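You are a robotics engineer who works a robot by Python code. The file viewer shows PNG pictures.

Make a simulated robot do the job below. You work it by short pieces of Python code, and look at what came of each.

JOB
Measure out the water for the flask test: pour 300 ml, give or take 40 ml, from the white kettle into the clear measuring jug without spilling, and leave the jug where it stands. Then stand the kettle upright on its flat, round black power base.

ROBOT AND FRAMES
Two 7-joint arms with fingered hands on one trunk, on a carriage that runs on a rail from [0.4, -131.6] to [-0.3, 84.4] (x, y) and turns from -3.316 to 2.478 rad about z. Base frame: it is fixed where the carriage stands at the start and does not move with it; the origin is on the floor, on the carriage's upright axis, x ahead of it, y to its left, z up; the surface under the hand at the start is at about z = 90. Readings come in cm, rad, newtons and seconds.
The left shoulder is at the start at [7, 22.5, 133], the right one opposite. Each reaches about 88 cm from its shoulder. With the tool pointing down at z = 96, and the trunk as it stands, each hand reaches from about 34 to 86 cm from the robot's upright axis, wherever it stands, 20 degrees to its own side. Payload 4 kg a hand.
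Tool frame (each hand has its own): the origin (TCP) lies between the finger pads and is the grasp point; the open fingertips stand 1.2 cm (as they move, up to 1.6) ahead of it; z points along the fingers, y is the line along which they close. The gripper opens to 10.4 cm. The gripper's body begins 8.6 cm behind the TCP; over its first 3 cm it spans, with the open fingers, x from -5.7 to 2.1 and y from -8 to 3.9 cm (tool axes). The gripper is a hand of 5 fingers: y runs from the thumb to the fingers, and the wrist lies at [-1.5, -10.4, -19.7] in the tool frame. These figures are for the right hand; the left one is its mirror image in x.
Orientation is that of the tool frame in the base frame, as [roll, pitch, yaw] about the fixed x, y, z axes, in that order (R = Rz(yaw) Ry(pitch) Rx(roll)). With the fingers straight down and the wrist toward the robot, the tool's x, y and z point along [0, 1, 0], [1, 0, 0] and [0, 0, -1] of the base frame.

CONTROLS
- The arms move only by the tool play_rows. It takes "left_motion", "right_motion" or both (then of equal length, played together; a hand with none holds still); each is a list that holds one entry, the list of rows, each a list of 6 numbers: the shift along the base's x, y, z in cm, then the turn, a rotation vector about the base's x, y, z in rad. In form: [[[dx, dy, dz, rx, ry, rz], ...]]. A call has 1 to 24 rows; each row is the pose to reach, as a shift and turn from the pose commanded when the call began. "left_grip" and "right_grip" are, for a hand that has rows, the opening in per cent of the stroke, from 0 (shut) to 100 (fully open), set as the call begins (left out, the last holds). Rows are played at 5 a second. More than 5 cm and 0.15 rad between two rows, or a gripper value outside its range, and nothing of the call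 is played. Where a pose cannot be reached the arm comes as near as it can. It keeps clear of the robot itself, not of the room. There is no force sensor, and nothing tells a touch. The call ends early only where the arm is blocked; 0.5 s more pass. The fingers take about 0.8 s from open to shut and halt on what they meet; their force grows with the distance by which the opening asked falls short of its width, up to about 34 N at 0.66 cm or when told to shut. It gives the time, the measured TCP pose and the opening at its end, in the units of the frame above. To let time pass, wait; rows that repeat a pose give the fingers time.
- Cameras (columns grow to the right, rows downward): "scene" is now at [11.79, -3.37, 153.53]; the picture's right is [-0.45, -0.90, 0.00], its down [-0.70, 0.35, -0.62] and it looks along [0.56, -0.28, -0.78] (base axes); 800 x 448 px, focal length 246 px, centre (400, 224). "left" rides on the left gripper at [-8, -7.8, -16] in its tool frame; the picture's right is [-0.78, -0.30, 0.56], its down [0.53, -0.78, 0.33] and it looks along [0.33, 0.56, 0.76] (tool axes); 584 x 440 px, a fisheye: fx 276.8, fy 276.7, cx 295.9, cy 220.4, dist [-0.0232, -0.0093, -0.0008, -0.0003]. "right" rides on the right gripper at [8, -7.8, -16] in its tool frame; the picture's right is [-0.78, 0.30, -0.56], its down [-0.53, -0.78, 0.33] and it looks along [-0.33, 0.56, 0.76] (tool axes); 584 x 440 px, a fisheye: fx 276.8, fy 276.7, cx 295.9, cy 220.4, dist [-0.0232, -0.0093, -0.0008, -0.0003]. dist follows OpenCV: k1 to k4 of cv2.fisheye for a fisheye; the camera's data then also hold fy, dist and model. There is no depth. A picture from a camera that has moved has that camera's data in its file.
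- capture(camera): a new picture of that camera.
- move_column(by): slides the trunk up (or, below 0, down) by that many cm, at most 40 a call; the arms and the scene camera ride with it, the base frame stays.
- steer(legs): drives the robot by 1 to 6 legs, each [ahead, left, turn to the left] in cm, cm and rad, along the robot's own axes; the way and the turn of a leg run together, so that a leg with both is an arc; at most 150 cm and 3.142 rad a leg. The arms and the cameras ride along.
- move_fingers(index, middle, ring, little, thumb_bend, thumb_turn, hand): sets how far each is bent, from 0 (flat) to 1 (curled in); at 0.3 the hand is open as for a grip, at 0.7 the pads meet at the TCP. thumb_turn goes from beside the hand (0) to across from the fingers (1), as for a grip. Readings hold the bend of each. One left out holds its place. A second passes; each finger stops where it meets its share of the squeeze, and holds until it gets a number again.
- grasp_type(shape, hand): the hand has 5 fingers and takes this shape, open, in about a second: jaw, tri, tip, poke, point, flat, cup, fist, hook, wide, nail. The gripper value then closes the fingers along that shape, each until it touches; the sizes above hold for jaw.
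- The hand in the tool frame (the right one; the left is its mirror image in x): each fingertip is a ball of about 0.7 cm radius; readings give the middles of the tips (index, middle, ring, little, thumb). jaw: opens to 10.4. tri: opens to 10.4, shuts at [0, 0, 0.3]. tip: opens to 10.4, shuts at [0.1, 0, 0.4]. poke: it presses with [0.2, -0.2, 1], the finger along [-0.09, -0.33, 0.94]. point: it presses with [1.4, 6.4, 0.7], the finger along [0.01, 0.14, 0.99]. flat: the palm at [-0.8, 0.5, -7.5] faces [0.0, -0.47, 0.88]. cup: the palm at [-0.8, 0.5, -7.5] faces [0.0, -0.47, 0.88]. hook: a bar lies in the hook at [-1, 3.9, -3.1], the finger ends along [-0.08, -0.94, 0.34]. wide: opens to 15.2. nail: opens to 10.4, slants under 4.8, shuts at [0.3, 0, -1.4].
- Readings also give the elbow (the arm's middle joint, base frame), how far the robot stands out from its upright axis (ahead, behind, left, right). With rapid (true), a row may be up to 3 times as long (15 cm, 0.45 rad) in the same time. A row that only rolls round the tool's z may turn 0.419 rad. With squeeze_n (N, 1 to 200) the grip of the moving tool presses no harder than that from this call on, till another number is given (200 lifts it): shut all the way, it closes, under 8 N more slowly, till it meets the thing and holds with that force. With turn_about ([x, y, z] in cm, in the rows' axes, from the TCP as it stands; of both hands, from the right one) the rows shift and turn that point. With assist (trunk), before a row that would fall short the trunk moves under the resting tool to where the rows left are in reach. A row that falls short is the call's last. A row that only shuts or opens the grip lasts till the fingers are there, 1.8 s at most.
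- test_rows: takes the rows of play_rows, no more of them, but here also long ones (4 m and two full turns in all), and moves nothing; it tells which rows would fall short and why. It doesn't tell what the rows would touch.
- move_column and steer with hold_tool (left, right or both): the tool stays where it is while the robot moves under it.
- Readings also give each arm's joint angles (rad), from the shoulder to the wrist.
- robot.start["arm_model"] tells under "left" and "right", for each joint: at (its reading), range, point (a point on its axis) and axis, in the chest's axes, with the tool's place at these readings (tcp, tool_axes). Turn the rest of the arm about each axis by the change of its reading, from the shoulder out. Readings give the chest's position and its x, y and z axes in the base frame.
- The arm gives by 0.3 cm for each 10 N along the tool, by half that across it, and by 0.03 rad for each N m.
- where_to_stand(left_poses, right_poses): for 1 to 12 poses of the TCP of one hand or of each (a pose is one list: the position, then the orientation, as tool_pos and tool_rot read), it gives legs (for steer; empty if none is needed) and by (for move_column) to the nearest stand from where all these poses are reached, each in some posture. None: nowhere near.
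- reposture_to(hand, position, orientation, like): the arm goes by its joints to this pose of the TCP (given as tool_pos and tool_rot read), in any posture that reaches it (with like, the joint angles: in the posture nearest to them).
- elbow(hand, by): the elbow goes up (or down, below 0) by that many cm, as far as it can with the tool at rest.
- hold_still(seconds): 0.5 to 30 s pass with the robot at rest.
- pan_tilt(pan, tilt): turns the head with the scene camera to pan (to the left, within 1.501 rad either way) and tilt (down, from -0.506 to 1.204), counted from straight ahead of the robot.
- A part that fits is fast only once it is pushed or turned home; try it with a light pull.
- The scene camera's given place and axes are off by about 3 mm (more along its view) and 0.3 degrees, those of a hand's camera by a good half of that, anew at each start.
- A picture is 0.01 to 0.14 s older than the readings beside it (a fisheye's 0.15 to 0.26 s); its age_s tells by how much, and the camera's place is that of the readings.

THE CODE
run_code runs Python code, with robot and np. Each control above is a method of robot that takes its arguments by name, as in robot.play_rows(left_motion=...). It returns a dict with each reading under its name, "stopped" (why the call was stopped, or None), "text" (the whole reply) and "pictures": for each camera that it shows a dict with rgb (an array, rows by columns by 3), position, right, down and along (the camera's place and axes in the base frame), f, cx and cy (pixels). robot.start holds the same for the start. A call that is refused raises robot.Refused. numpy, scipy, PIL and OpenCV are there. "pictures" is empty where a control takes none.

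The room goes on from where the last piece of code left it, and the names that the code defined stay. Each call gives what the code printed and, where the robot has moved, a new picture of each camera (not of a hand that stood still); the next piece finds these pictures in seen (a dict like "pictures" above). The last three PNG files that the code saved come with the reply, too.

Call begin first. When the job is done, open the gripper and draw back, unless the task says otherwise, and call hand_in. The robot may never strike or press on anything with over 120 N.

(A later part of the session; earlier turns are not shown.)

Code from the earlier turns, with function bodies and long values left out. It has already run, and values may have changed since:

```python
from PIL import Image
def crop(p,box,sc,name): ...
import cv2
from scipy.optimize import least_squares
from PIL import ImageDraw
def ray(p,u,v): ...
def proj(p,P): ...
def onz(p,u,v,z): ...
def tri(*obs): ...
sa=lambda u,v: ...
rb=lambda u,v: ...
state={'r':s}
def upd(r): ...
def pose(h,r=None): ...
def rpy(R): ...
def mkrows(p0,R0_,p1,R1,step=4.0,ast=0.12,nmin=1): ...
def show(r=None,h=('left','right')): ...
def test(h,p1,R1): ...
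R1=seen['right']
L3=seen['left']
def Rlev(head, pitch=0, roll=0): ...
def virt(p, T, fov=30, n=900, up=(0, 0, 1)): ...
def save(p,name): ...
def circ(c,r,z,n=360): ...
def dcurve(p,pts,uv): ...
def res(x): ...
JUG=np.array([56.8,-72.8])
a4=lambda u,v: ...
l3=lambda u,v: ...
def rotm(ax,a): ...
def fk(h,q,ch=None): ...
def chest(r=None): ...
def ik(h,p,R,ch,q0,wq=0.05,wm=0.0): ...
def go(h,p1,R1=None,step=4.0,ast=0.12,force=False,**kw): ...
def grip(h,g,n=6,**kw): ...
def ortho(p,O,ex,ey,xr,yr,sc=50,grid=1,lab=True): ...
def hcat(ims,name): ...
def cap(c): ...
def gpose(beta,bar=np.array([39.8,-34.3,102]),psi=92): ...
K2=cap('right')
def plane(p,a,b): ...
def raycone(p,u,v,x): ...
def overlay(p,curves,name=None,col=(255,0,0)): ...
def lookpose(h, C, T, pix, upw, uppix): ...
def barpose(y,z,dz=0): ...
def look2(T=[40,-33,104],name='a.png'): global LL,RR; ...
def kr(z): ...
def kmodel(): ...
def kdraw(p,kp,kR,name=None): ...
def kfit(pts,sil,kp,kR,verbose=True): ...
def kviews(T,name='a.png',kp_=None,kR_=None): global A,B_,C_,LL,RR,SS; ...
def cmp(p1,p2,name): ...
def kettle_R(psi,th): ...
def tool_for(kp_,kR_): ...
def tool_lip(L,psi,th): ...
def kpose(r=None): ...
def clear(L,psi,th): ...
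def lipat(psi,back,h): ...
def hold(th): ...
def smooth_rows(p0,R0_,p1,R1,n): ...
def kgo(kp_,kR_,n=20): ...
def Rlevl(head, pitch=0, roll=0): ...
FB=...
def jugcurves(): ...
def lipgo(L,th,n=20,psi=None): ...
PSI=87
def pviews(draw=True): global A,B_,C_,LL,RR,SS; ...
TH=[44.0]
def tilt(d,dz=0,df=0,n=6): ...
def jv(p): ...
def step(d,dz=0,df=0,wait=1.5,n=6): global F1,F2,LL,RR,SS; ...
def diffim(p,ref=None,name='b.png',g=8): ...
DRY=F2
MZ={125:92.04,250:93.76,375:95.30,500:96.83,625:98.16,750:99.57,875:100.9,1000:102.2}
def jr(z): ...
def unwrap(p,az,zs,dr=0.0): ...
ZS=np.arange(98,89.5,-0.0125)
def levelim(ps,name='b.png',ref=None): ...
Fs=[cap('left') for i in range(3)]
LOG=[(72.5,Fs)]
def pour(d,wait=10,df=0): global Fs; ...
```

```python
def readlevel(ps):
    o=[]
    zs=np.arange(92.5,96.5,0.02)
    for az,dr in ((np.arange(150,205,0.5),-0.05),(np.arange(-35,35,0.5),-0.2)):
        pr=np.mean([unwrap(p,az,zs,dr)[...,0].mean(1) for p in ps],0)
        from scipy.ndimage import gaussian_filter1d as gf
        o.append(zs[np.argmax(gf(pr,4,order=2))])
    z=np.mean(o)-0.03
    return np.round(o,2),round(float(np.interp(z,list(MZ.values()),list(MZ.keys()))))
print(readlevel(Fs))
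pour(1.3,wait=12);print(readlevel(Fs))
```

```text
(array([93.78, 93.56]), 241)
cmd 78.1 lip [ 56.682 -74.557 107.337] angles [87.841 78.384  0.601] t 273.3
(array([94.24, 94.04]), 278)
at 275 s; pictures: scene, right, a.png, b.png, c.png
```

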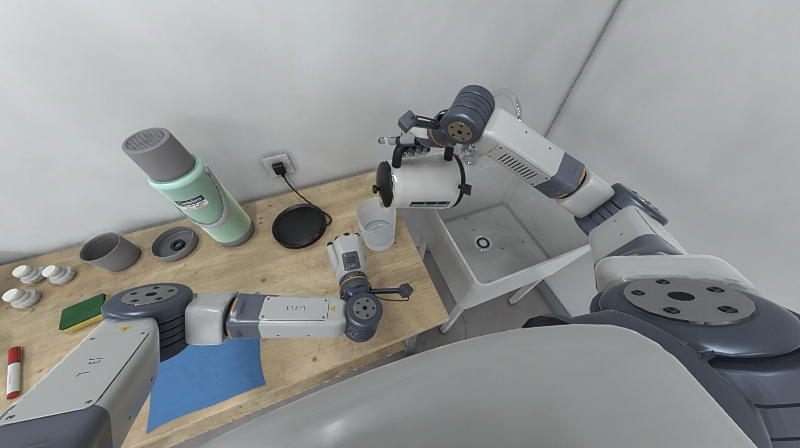

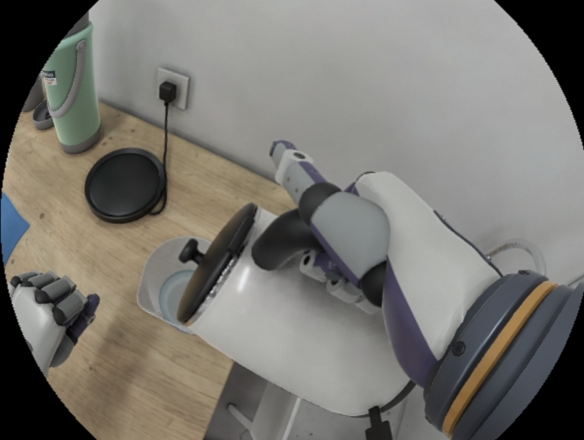

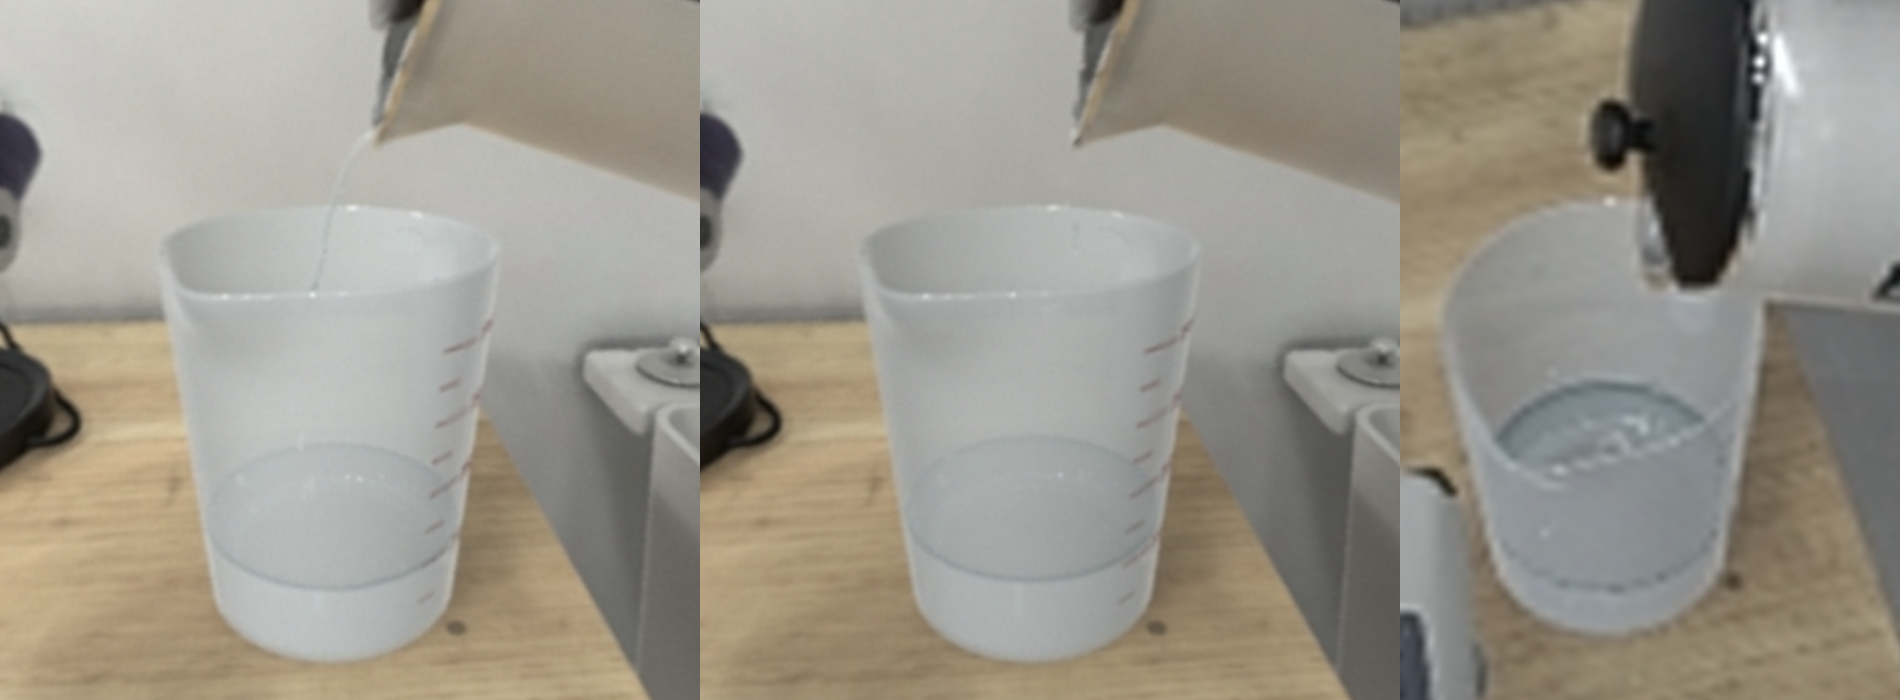

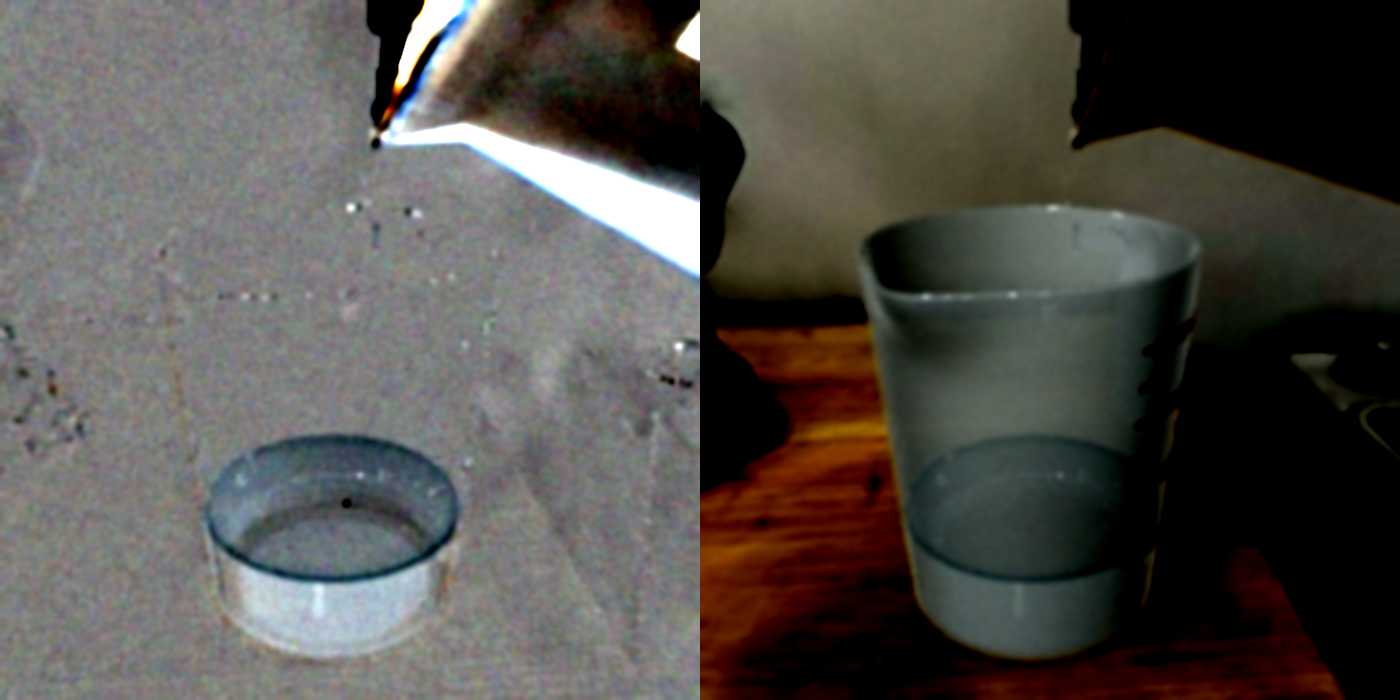

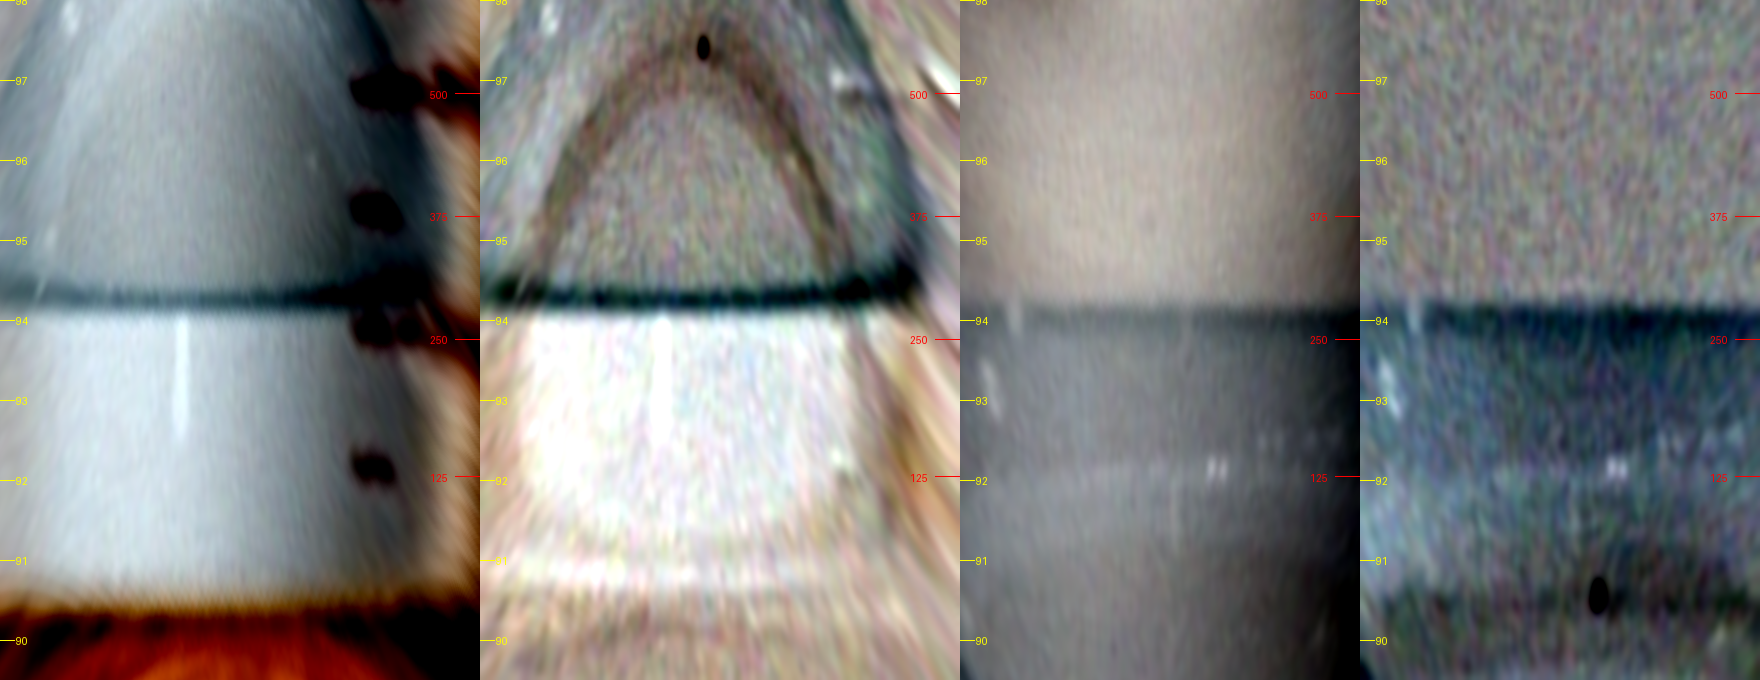

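```python
pour(0.7,wait=10);print(readlevel(Fs))
```

```text
cmd 78.8 lip [ 56.777 -74.502 107.484] angles [86.948 79.117 -0.279] t 288.2
(array([94.52, 94.34]), 302)
at 289 s; pictures: scene, a.png, b.png, c.png
```

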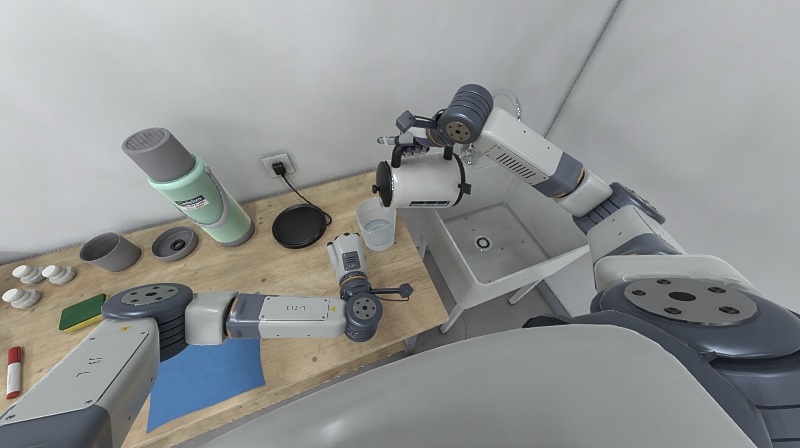

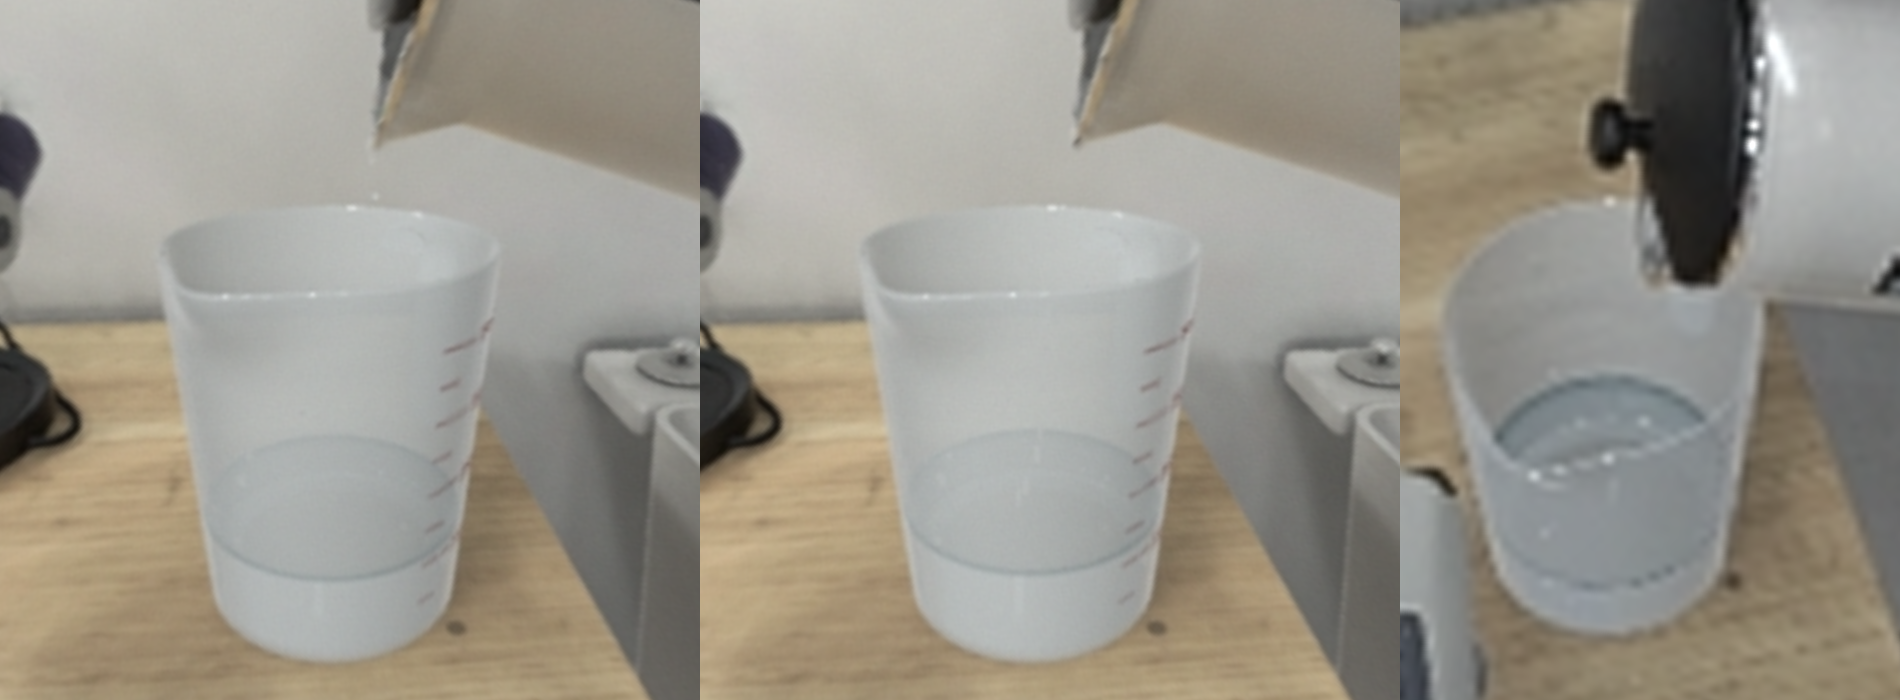

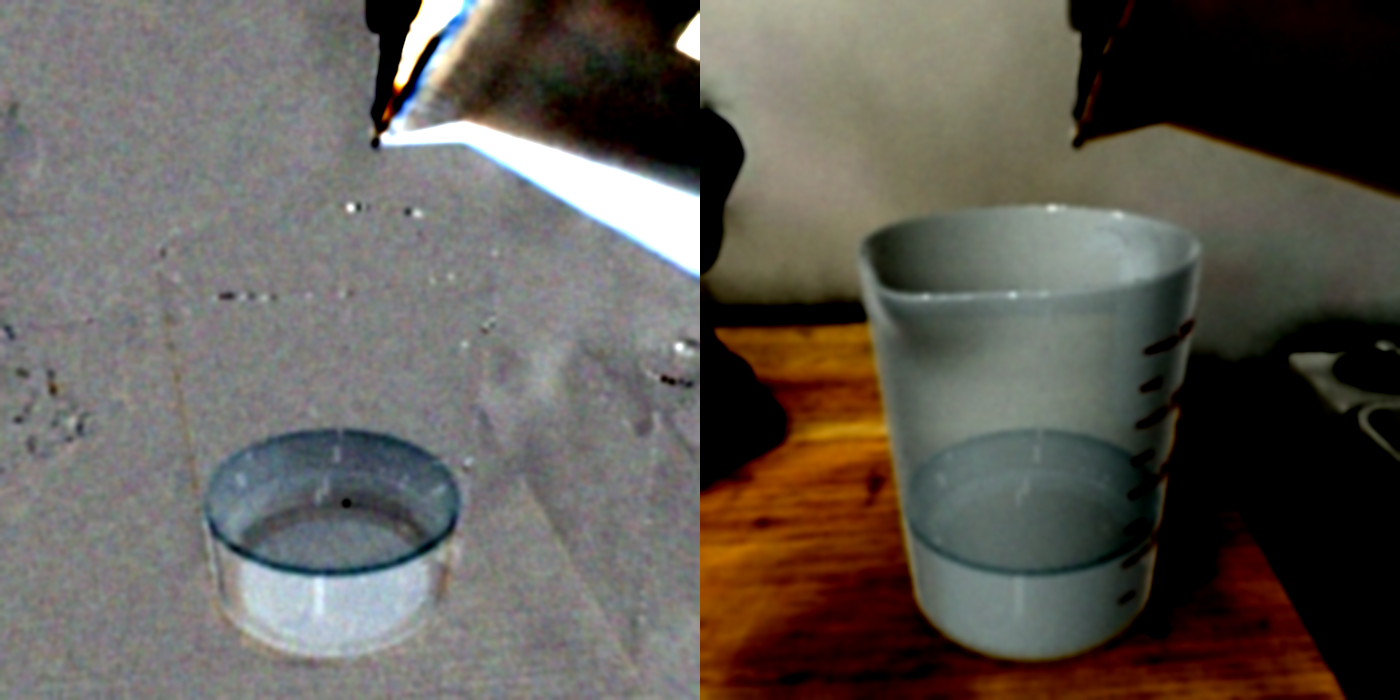

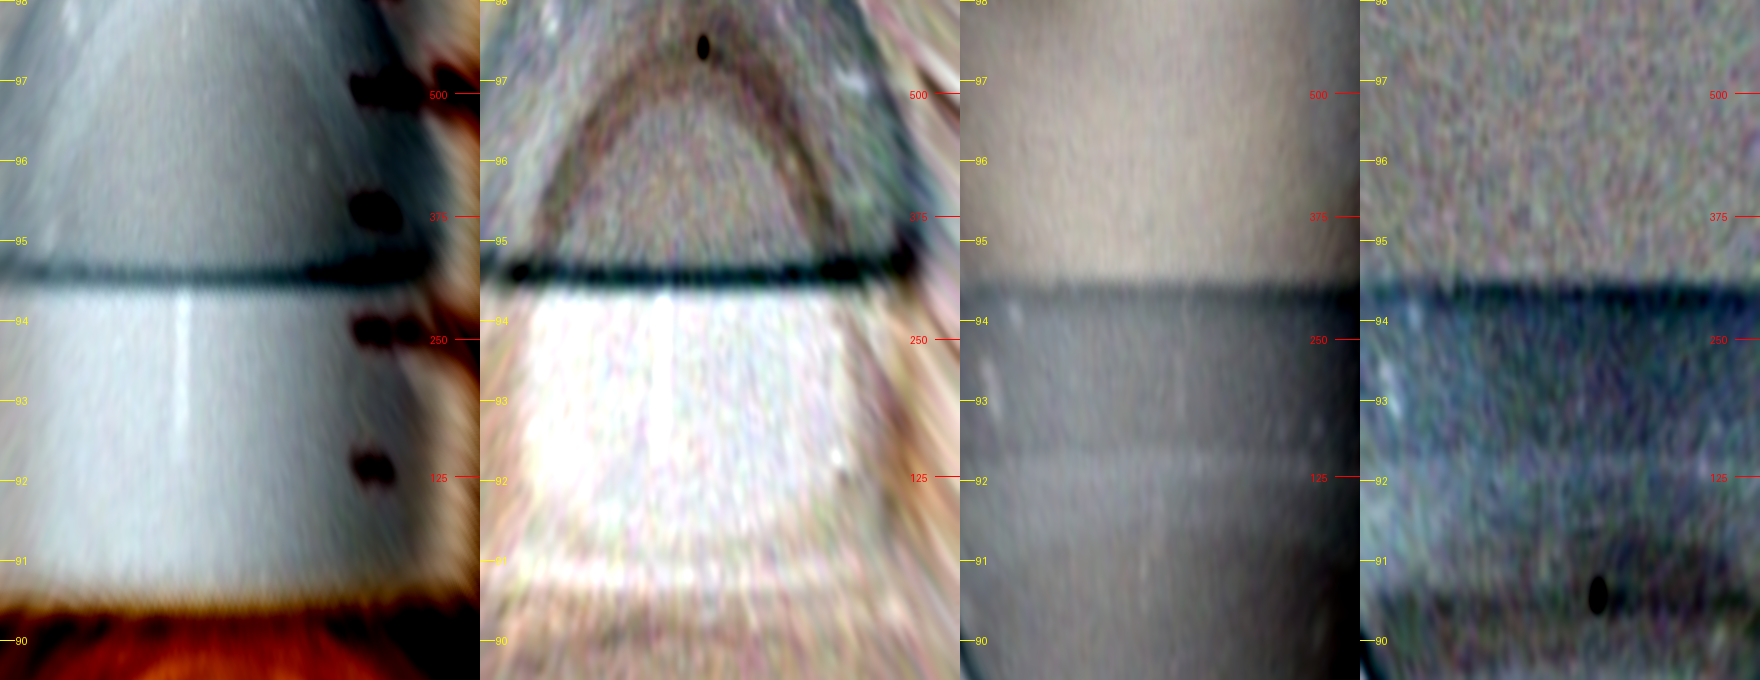

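```python
r=tilt(-14,0.8,0,n=14);upd(robot.hold_still(seconds=3))
r=lipgo(lipat(PSI,2.2,6.5),45,n=20);upd(robot.hold_still(seconds=2))
Fs=[cap('left') for i in range(3)];print(readlevel(Fs));diffim(Fs[0],name='b.png');pviews(False)
```

```text
(array([94.68, 94.22]), 304)
lip [ 56.714 -74.908 111.347] angles [86.711 44.963 -0.109]
at 301 s; pictures: scene, right, b.png, a.png
```

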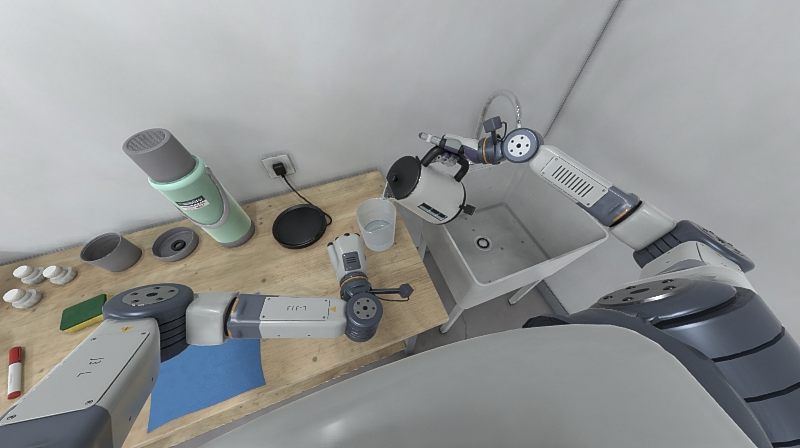

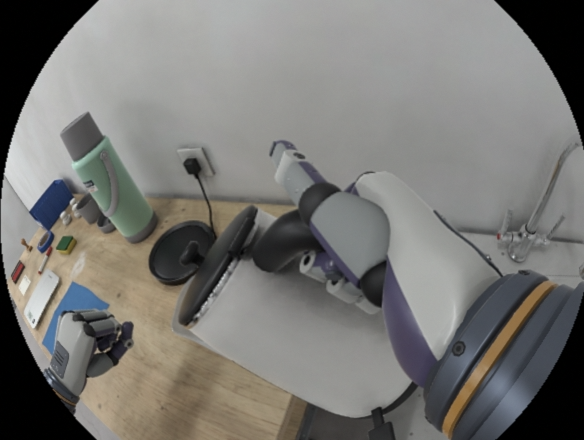

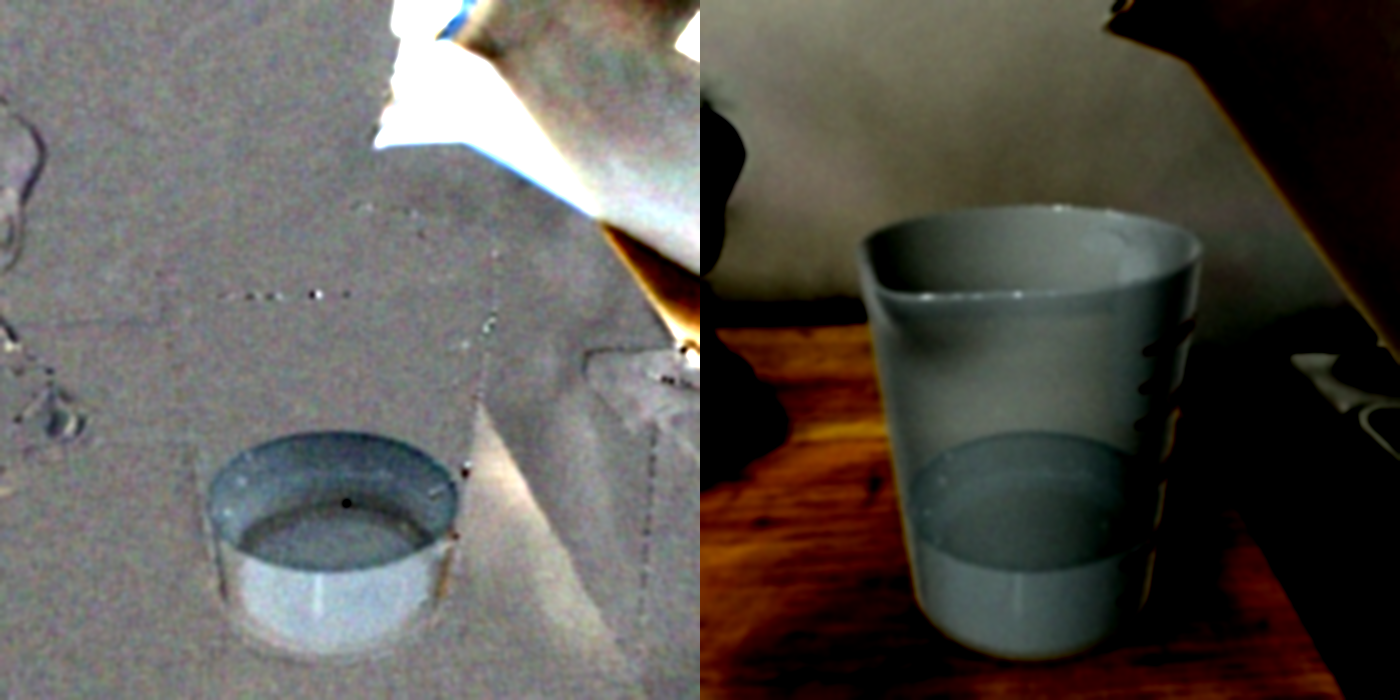

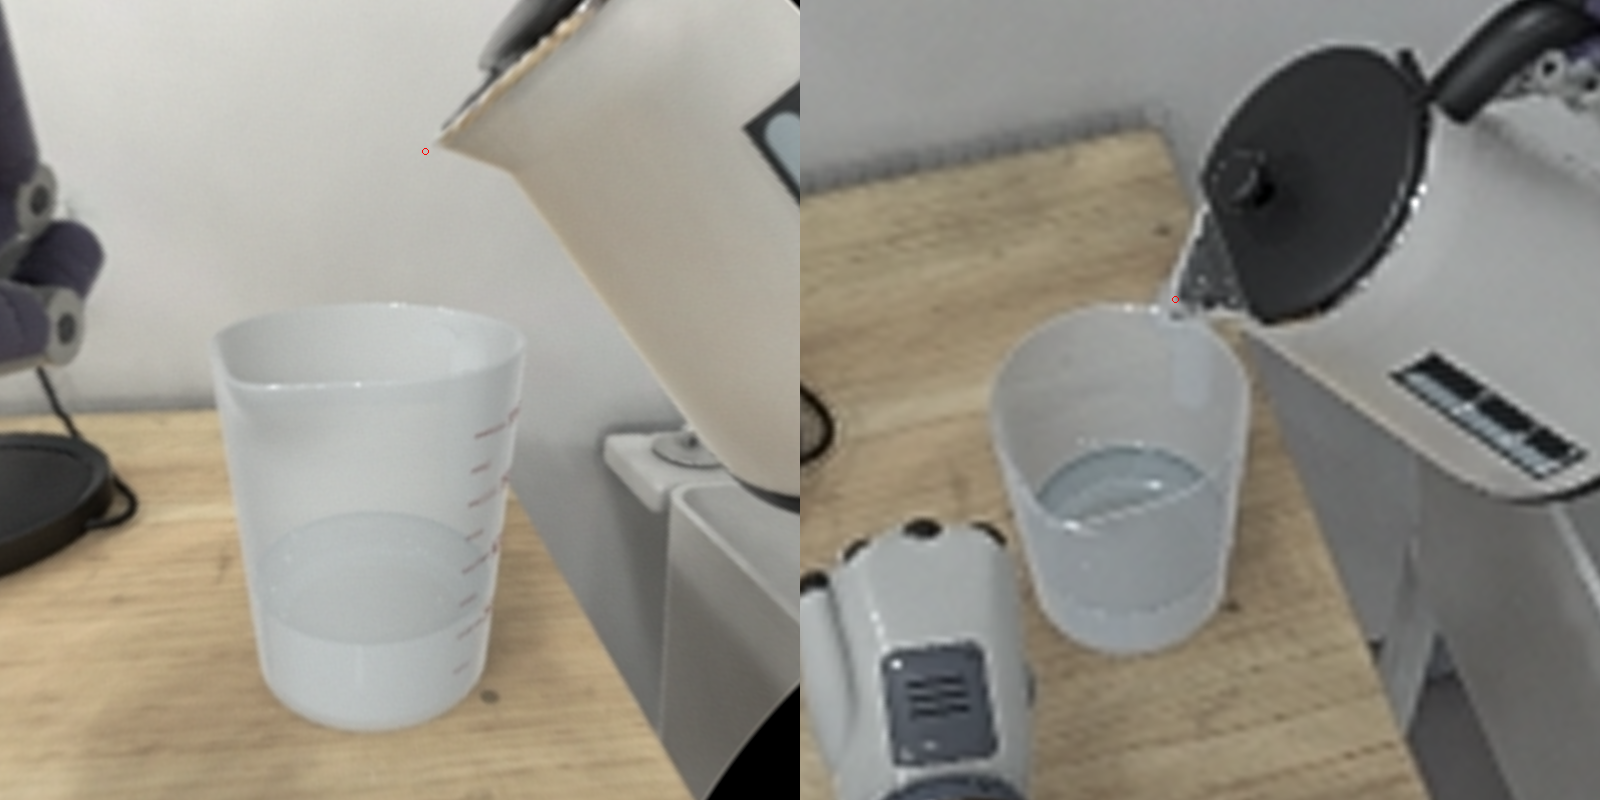

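```python
r=lipgo(lipat(PSI,6,11),25,n=16)
r=lipgo(lipat(PSI,11,18),0,n=20);show(h='right')
upd(robot.hold_still(seconds=1))
Fs=[cap('left') for i in range(3)];print(readlevel(Fs))
BT=[70.7,-47.5,92]
VB=[virt(p,BT,f,n=800) for p,f in ((R1,32),(K2,32),(L3,28),(Fs[0],34))]
hcat([Image.fromarray(v['rgb']).point(lambda x:min(255,int(255*(x/255)**0.6))) for v in VB[:2]],'a.png')
hcat([Image.fromarray(v['rgb']).point(lambda x:min(255,int(255*(x/255)**0.6))) for v in VB[2:]],'b.png')
```

```text
right [54.85, -97.64, 118.69] [0.863, -1.462, -2.506] w 0.13 q [0.15, 0.733, 0.098, 1.257, 2.396, -1.14, -0.098] elb [12.68, -106.41, 117.36]
t 308.9 base [0.34, -60.68, -0.006] chest [0.3, -60.79, 142.01]
(array([94.68, 94.22]), 304)
at 310 s; pictures: scene, right, a.png, b.png
```

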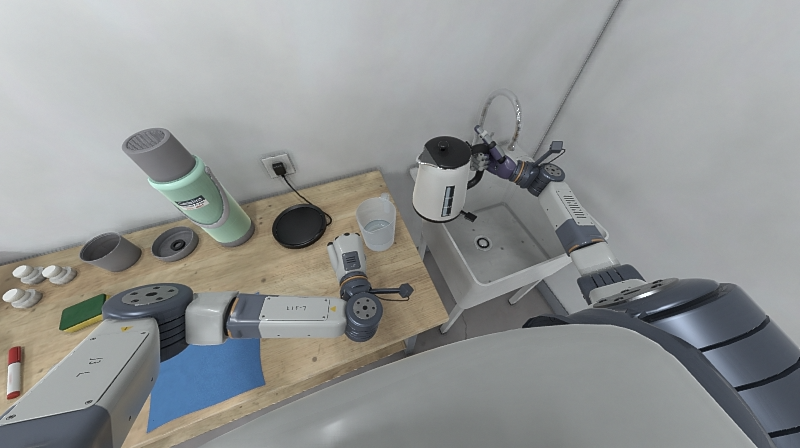

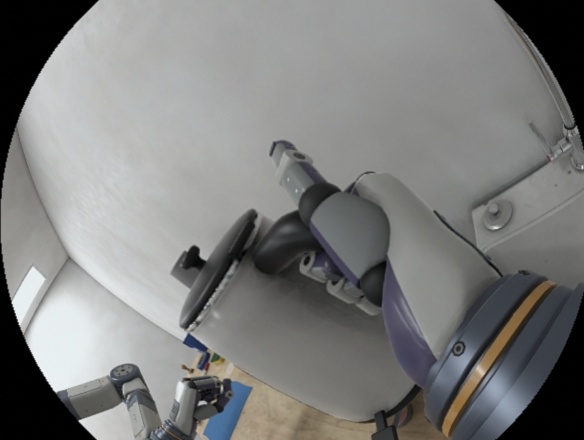

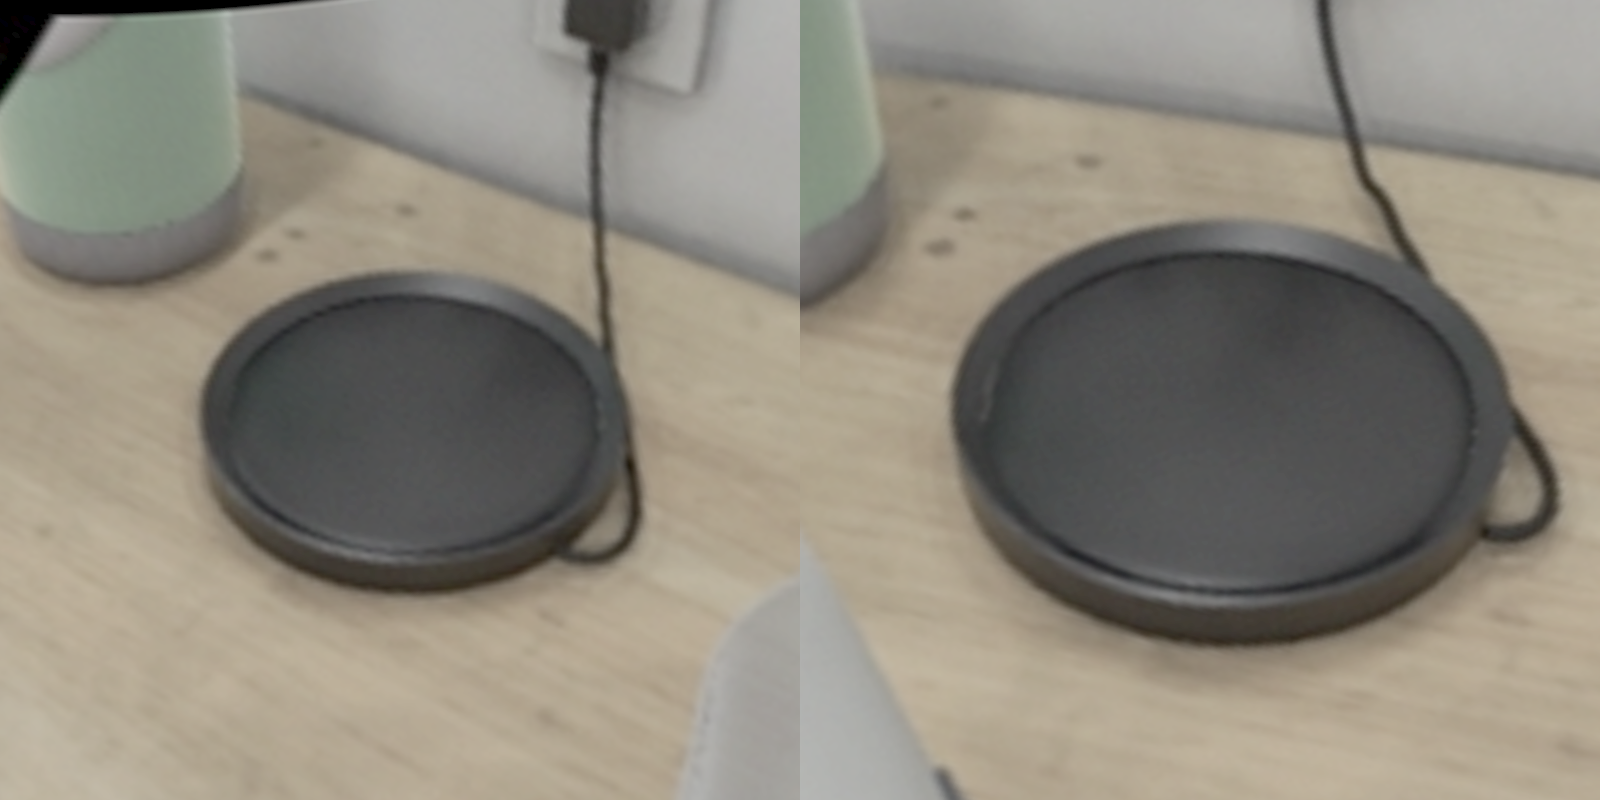

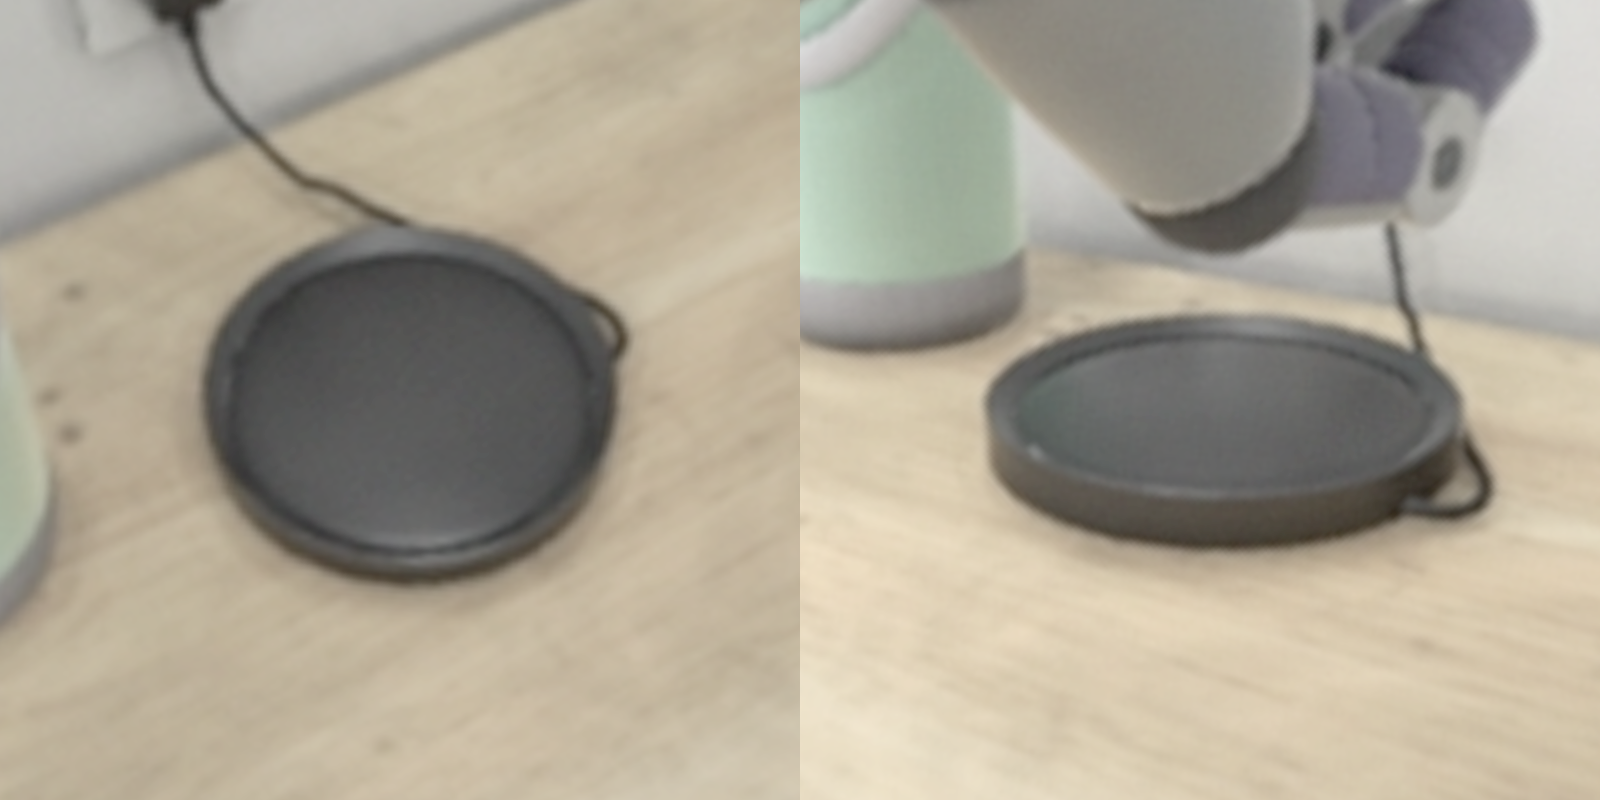

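```python
outer=[[(202,410),(240,328),(320,285),(410,271),(510,288),(590,338),(623,415),(400,561),(300,539)],
       [(152,410),(200,305),(300,245),(430,220),(570,245),(670,320),(712,415),(430,602),(300,578)],
       [(206,395),(245,295),(330,240),(420,227),(520,255),(590,320),(617,400),(410,562)],
       [(186,410),(240,352),(330,324),(430,315),(540,328),(620,360),(662,415),(420,497),(290,481)]]
inner=[[(230,420),(270,345),(340,305),(420,295),(510,318),(575,365),(598,425),(400,550)],
       [(186,420),(235,325),(320,272),(440,253),(550,275),(640,345),(672,420),(430,587)],
       [(232,400),(265,315),(340,265),(420,254),(510,283),(570,345),(591,405),(410,550)],
       [(300,357),(430,337),(540,352),(600,378)]]
botm=[[(300,569),(400,590),(500,576)],[(290,615),(430,644),(570,617)],[(410,581)],[(260,515),(420,546),(560,524)]]
def res(x):
    o=[]
    for V,a,b,c in zip(VB,outer,inner,botm):
        o+=[np.linalg.norm(onz(V,u,v,x[3])[:2]-x[:2])-x[2] for u,v in a]
        o+=[np.linalg.norm(onz(V,u,v,x[5])[:2]-x[:2])-x[4] for u,v in b]
        o+=[np.linalg.norm(onz(V,u,v,x[6])[:2]-x[:2])-x[2] for u,v in c]
    return o
f=least_squares(res,[70.7,-47.5,8.7,92.5,7.6,92,90]);print(f.x,np.abs(f.fun).max(),np.std(f.fun));BASE=f.x
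print('flask foot',onz(VB[0],115,283,90),onz(VB[3],80,350,90),onz(VB[0],245,225,90))
q0=np.array(state['r']['right_joint angles'])
for psi in (25,35,45):
  for cy in (-20,-30,-40,-50):
    for cz in (133,142):
        out=[]
        for z in (110,92):
            P,Rt=tool_for(np.array([BASE[0],BASE[1],z]),kettle_R(psi,0));q,e,m=ik('right',P,Rt,[0,cy,cz,0],q0,wq=0.03,wm=0.3);out+=[round(e,1),round(m,2)]
        pts=fk('right',q,[0,cy,cz,0])[2];print(psi,cy,cz,np.array(out),q.round(2),'elbow',pts[3].round(0),'wrist',pts[5].round(0))
```

```text
[ 70.978 -48.28    8.942  92.408   7.831  91.772  90.684] 0.5666845976521575 0.221368924917278
flask foot [ 71.639 -29.839  90.   ] [ 72.541 -29.051  90.   ] [ 79.087 -32.015  90.   ]
25 -20 133 [0.   0.18 0.   0.79] [ 0.1   0.39 -0.19  1.68  2.    0.45 -0.1 ] elbow [ 12. -55. 102.] wrist [ 43. -49. 104.]
25 -20 142 [0.   0.47 0.   0.21] [ 0.16 -0.19  0.45  1.4   2.22 -0.27 -0.91] elbow [ 14. -37. 109.] wrist [ 43. -49. 104.]
25 -30 133 [0.   0.32 0.   0.65] [ 0.15  0.25 -0.36  1.69  1.91  0.61 -0.17] elbow [ 14. -60. 100.] wrist [ 43. -49. 104.]
25 -30 142 [0.   0.58 0.   0.66] [ 0.16  0.25 -0.45  1.42  1.54  0.66  0.31] elbow [ 14. -60. 110.] wrist [ 43. -49. 104.]
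25 -40 133 [0.   0.53 0.   0.57] [ 0.26  0.17 -0.62  1.61  1.86  0.85 -0.14] elbow [ 17. -67. 101.] wrist [ 43. -49. 104.]
25 -40 142 [0.   0.56 0.   0.49] [ 0.22  0.09 -0.58  1.33  1.51  0.79  0.23] elbow [ 16. -65. 109.] wrist [ 43. -49. 104.]
25 -50 133 [0.   0.41 0.   0.46] [ 0.43  0.06 -0.89  1.44  1.87  1.1  -0.08] elbow [ 22. -73. 103.] wrist [ 43. -49. 104.]
25 -50 142 [0.   0.45 0.   0.43] [ 0.44  0.03 -0.98  1.14  1.75  1.12  0.24] elbow [ 23. -72. 112.] wrist [ 43. -49. 104.]
35 -20 133 [0.   0.23 0.   0.89] [ 0.13  0.56 -0.24  1.63  1.92  0.3   0.18] elbow [ 13. -60. 104.] wrist [ 44. -54. 104.]
35 -20 142 [0.   0.52 0.   0.38] [ 0.16 -0.03  0.38  1.35  2.04 -0.36 -0.57] elbow [ 14. -42. 109.] wrist [ 44. -54. 104.]
35 -30 133 [0.   0.18 0.   0.79] [ 0.16  0.39 -0.37  1.68  2.    0.44 -0.07] elbow [ 14. -65. 102.] wrist [ 44. -54. 104.]
35 -30 142 [0.   0.47 0.   0.22] [ 0.12 -0.18  0.27  1.4   2.22 -0.26 -0.88] elbow [ 13. -47. 109.] wrist [ 44. -54. 104.]
35 -40 133 [0.   0.29 0.   0.63] [ 0.23  0.23 -0.52  1.65  1.93  0.58 -0.15] elbow [ 16. -69. 101.] wrist [ 44. -54. 104.]
35 -40 142 [0.   0.56 0.   0.57] [ 0.2   0.17 -0.52  1.37  1.44  0.56  0.36] elbow [ 16. -67. 109.] wrist [ 44. -54. 104.]
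35 -50 133 [0.   0.49 0.   0.53] [ 0.37  0.13 -0.79  1.52  1.89  0.83 -0.09] elbow [ 21. -75. 102.] wrist [ 44. -54. 104.]
35 -50 142 [0.   0.52 0.   0.48] [ 0.35  0.08 -0.8   1.23  1.59  0.81  0.28] elbow [ 20. -74. 111.] wrist [ 44. -54. 104.]
45 -20 133 [0.   0.44 0.   0.67] [ 0.16  0.27  0.17  1.52  1.67 -0.3   0.16] elbow [ 14. -52. 101.] wrist [ 45. -58. 104.]
45 -20 142 [0.   0.75 0.   0.48] [ 0.22  0.07  0.4   1.23  1.93 -0.56 -0.4 ] elbow [ 16. -46. 109.] wrist [ 45. -58. 104.]
45 -30 133 [0.   0.25 0.   0.89] [ 0.21  0.53 -0.41  1.62  1.89  0.27  0.21] elbow [ 15. -69. 104.] wrist [ 45. -58. 104.]
45 -30 142 [0.   0.53 0.   0.37] [ 0.16 -0.03  0.21  1.34  2.05 -0.37 -0.56] elbow [ 14. -52. 109.] wrist [ 45. -58. 104.]
45 -40 133 [0.   0.17 0.   0.76] [ 0.27  0.36 -0.54  1.63  1.99  0.41 -0.04] elbow [ 17. -74. 102.] wrist [ 45. -58. 104.]
45 -40 142 [0.   0.46 0.   0.22] [ 0.14 -0.18  0.11  1.35  2.23 -0.27 -0.87] elbow [ 14. -57. 109.] wrist [ 45. -58. 104.]
45 -50 133 [0.   0.26 0.   0.59] [ 0.35  0.19 -0.69  1.54  1.93  0.55 -0.09] elbow [ 20. -78. 102.] wrist [ 45. -58. 104.]
45 -50 142 [0.   0.53 0.   0.57] [ 0.35  0.16 -0.77  1.25  1.5   0.6   0.43] elbow [ 20. -77. 111.] wrist [ 45. -58. 104.]
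at 310 s; pictures: none, as the robot has not moved
```

```python
p,R=pose('left')
r=go('left',p+[-2,8,4],step=2.5);r=go('left',p+[0,26,18]);show(h='left')
r=kgo([43,-89,108],kettle_R(75,0),n=22);show(h='right')
```

```text
NOT MOVED: left hand would fall short: row 2 (row 2: joint 4 at its end (1 is at the shoulder); short by 7.0 cm and 0.0 rad; the last pose is in reach with the trunk moved by -25.0 cm; with assist the robot looks for a place from which the rows are in reach)
left fingertips at the last pose, as now bent (base frame): [[43.6, -37.9, 128.2], [43.6, -36.3, 128.2], [43.1, -34.9, 128.6], [42.8, -33.7, 129.2], [47.9, -39.3, 126.8]]
Traceback (most recent call last):
  File "code71", line 3, in <module>
    r=go('left',p+[-2,8,4],step=2.5);r=go('left',p+[0,26,18]);show(h='left')
                                       ~~^^^^^^^^^^^^^^^^^^^^
  File "code18", line 37, in go
    print('NOT MOVED:',t);raise RuntimeError('out of reach')
                          ^^^^^^^^^^^^^^^^^^^^^^^^^^^^^^^^^^
RuntimeError: out of reach
at 311 s; pictures: scene, left
```

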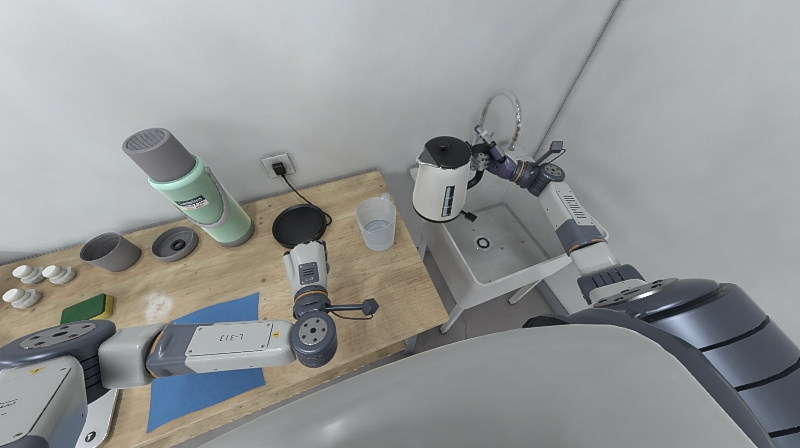

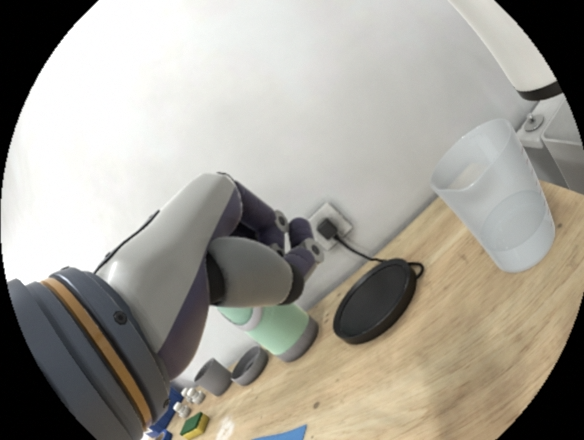

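```python
L5=seen['left']
r=kgo([43,-90,108],kettle_R(75,0),n=22);show(h='right')
r=upd(robot.steer(legs=[[0,28,0]]));show()
upd(robot.pan_tilt(pan=-0.25,tilt=0.9))
```

```text
right [41.09, -95.45, 124.12] [0.816, -1.46, -2.673] w 0.09 q [-0.564, 0.649, 0.559, 1.963, 2.438, -0.798, 0.0] elb [-5.75, -104.67, 118.65]
t 316.3 base [0.34, -60.68, -0.006] chest [0.35, -60.88, 142.1]
left [46.01, -26.67, 110.68] [2.358, -0.168, 1.527] w 0.0 q [0.939, 0.529, -1.906, 2.189, -0.661, -1.78, 1.587] elb [31.22, 5.24, 123.45]
right [41.32, -67.25, 123.97] [0.832, -1.462, -2.689] w 0.09 q [-0.562, 0.649, 0.557, 1.962, 2.436, -0.799, -0.002] elb [-5.57, -76.6, 118.57]
t 318.8 base [0.29, -32.61, -0.002] chest [0.21, -32.62, 142.17]
at 320 s; pictures: scene, right, left
```

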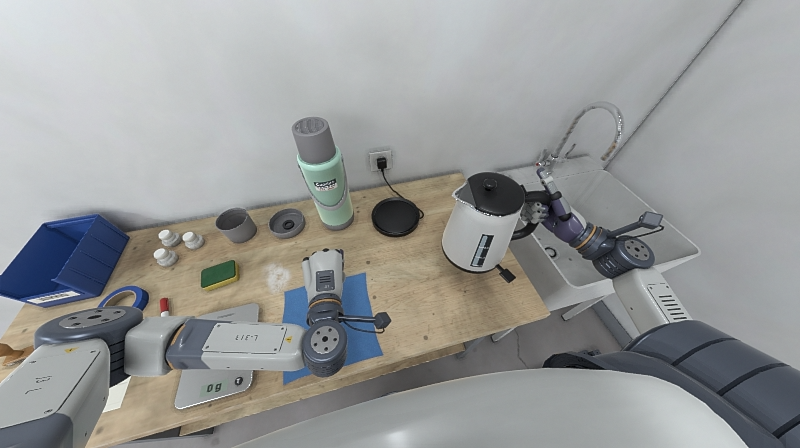

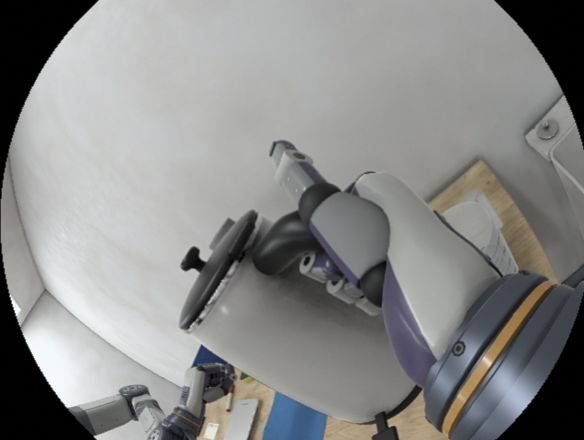

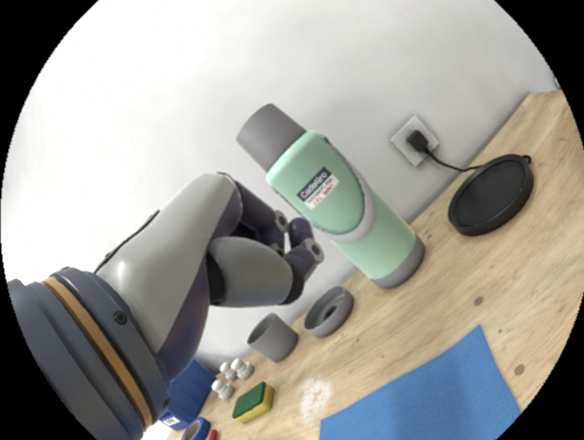

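```python
L6=seen['left'];S8=seen['scene']
ql=np.array(state['r']['left_joint angles'])
C=np.array([43,-22,109.]);ang=-130
PL,RL=lookpose('left',C,[71,-48,99],(410,200),[0,0,1],(np.cos(np.radians(ang)),np.sin(np.radians(ang))))
H=FB@RL.T+PL;print(PL,'flask clear',np.hypot(H[:,0]-74.8,H[:,1]+25.8).min()-6.5,'zmin',H[:,2].min(),'wrist',PL+RL@[1.5,-10.4,-19.7])
print(test('left',PL,RL))
```

```text
[ 61.539 -27.244 105.599] flask clear 2.0427581263835997 zmin 102.08159151466981 wrist [ 46.008 -12.066 110.785]
every row is in reach
left fingertips at the last pose, as now bent (base frame): [[57.5, -24.8, 108.9], [58.4, -23.6, 108.9], [59.0, -22.2, 109.2], [59.5, -21.1, 109.7], [59.8, -28.8, 107.9]]
at 320 s; pictures: scene
```

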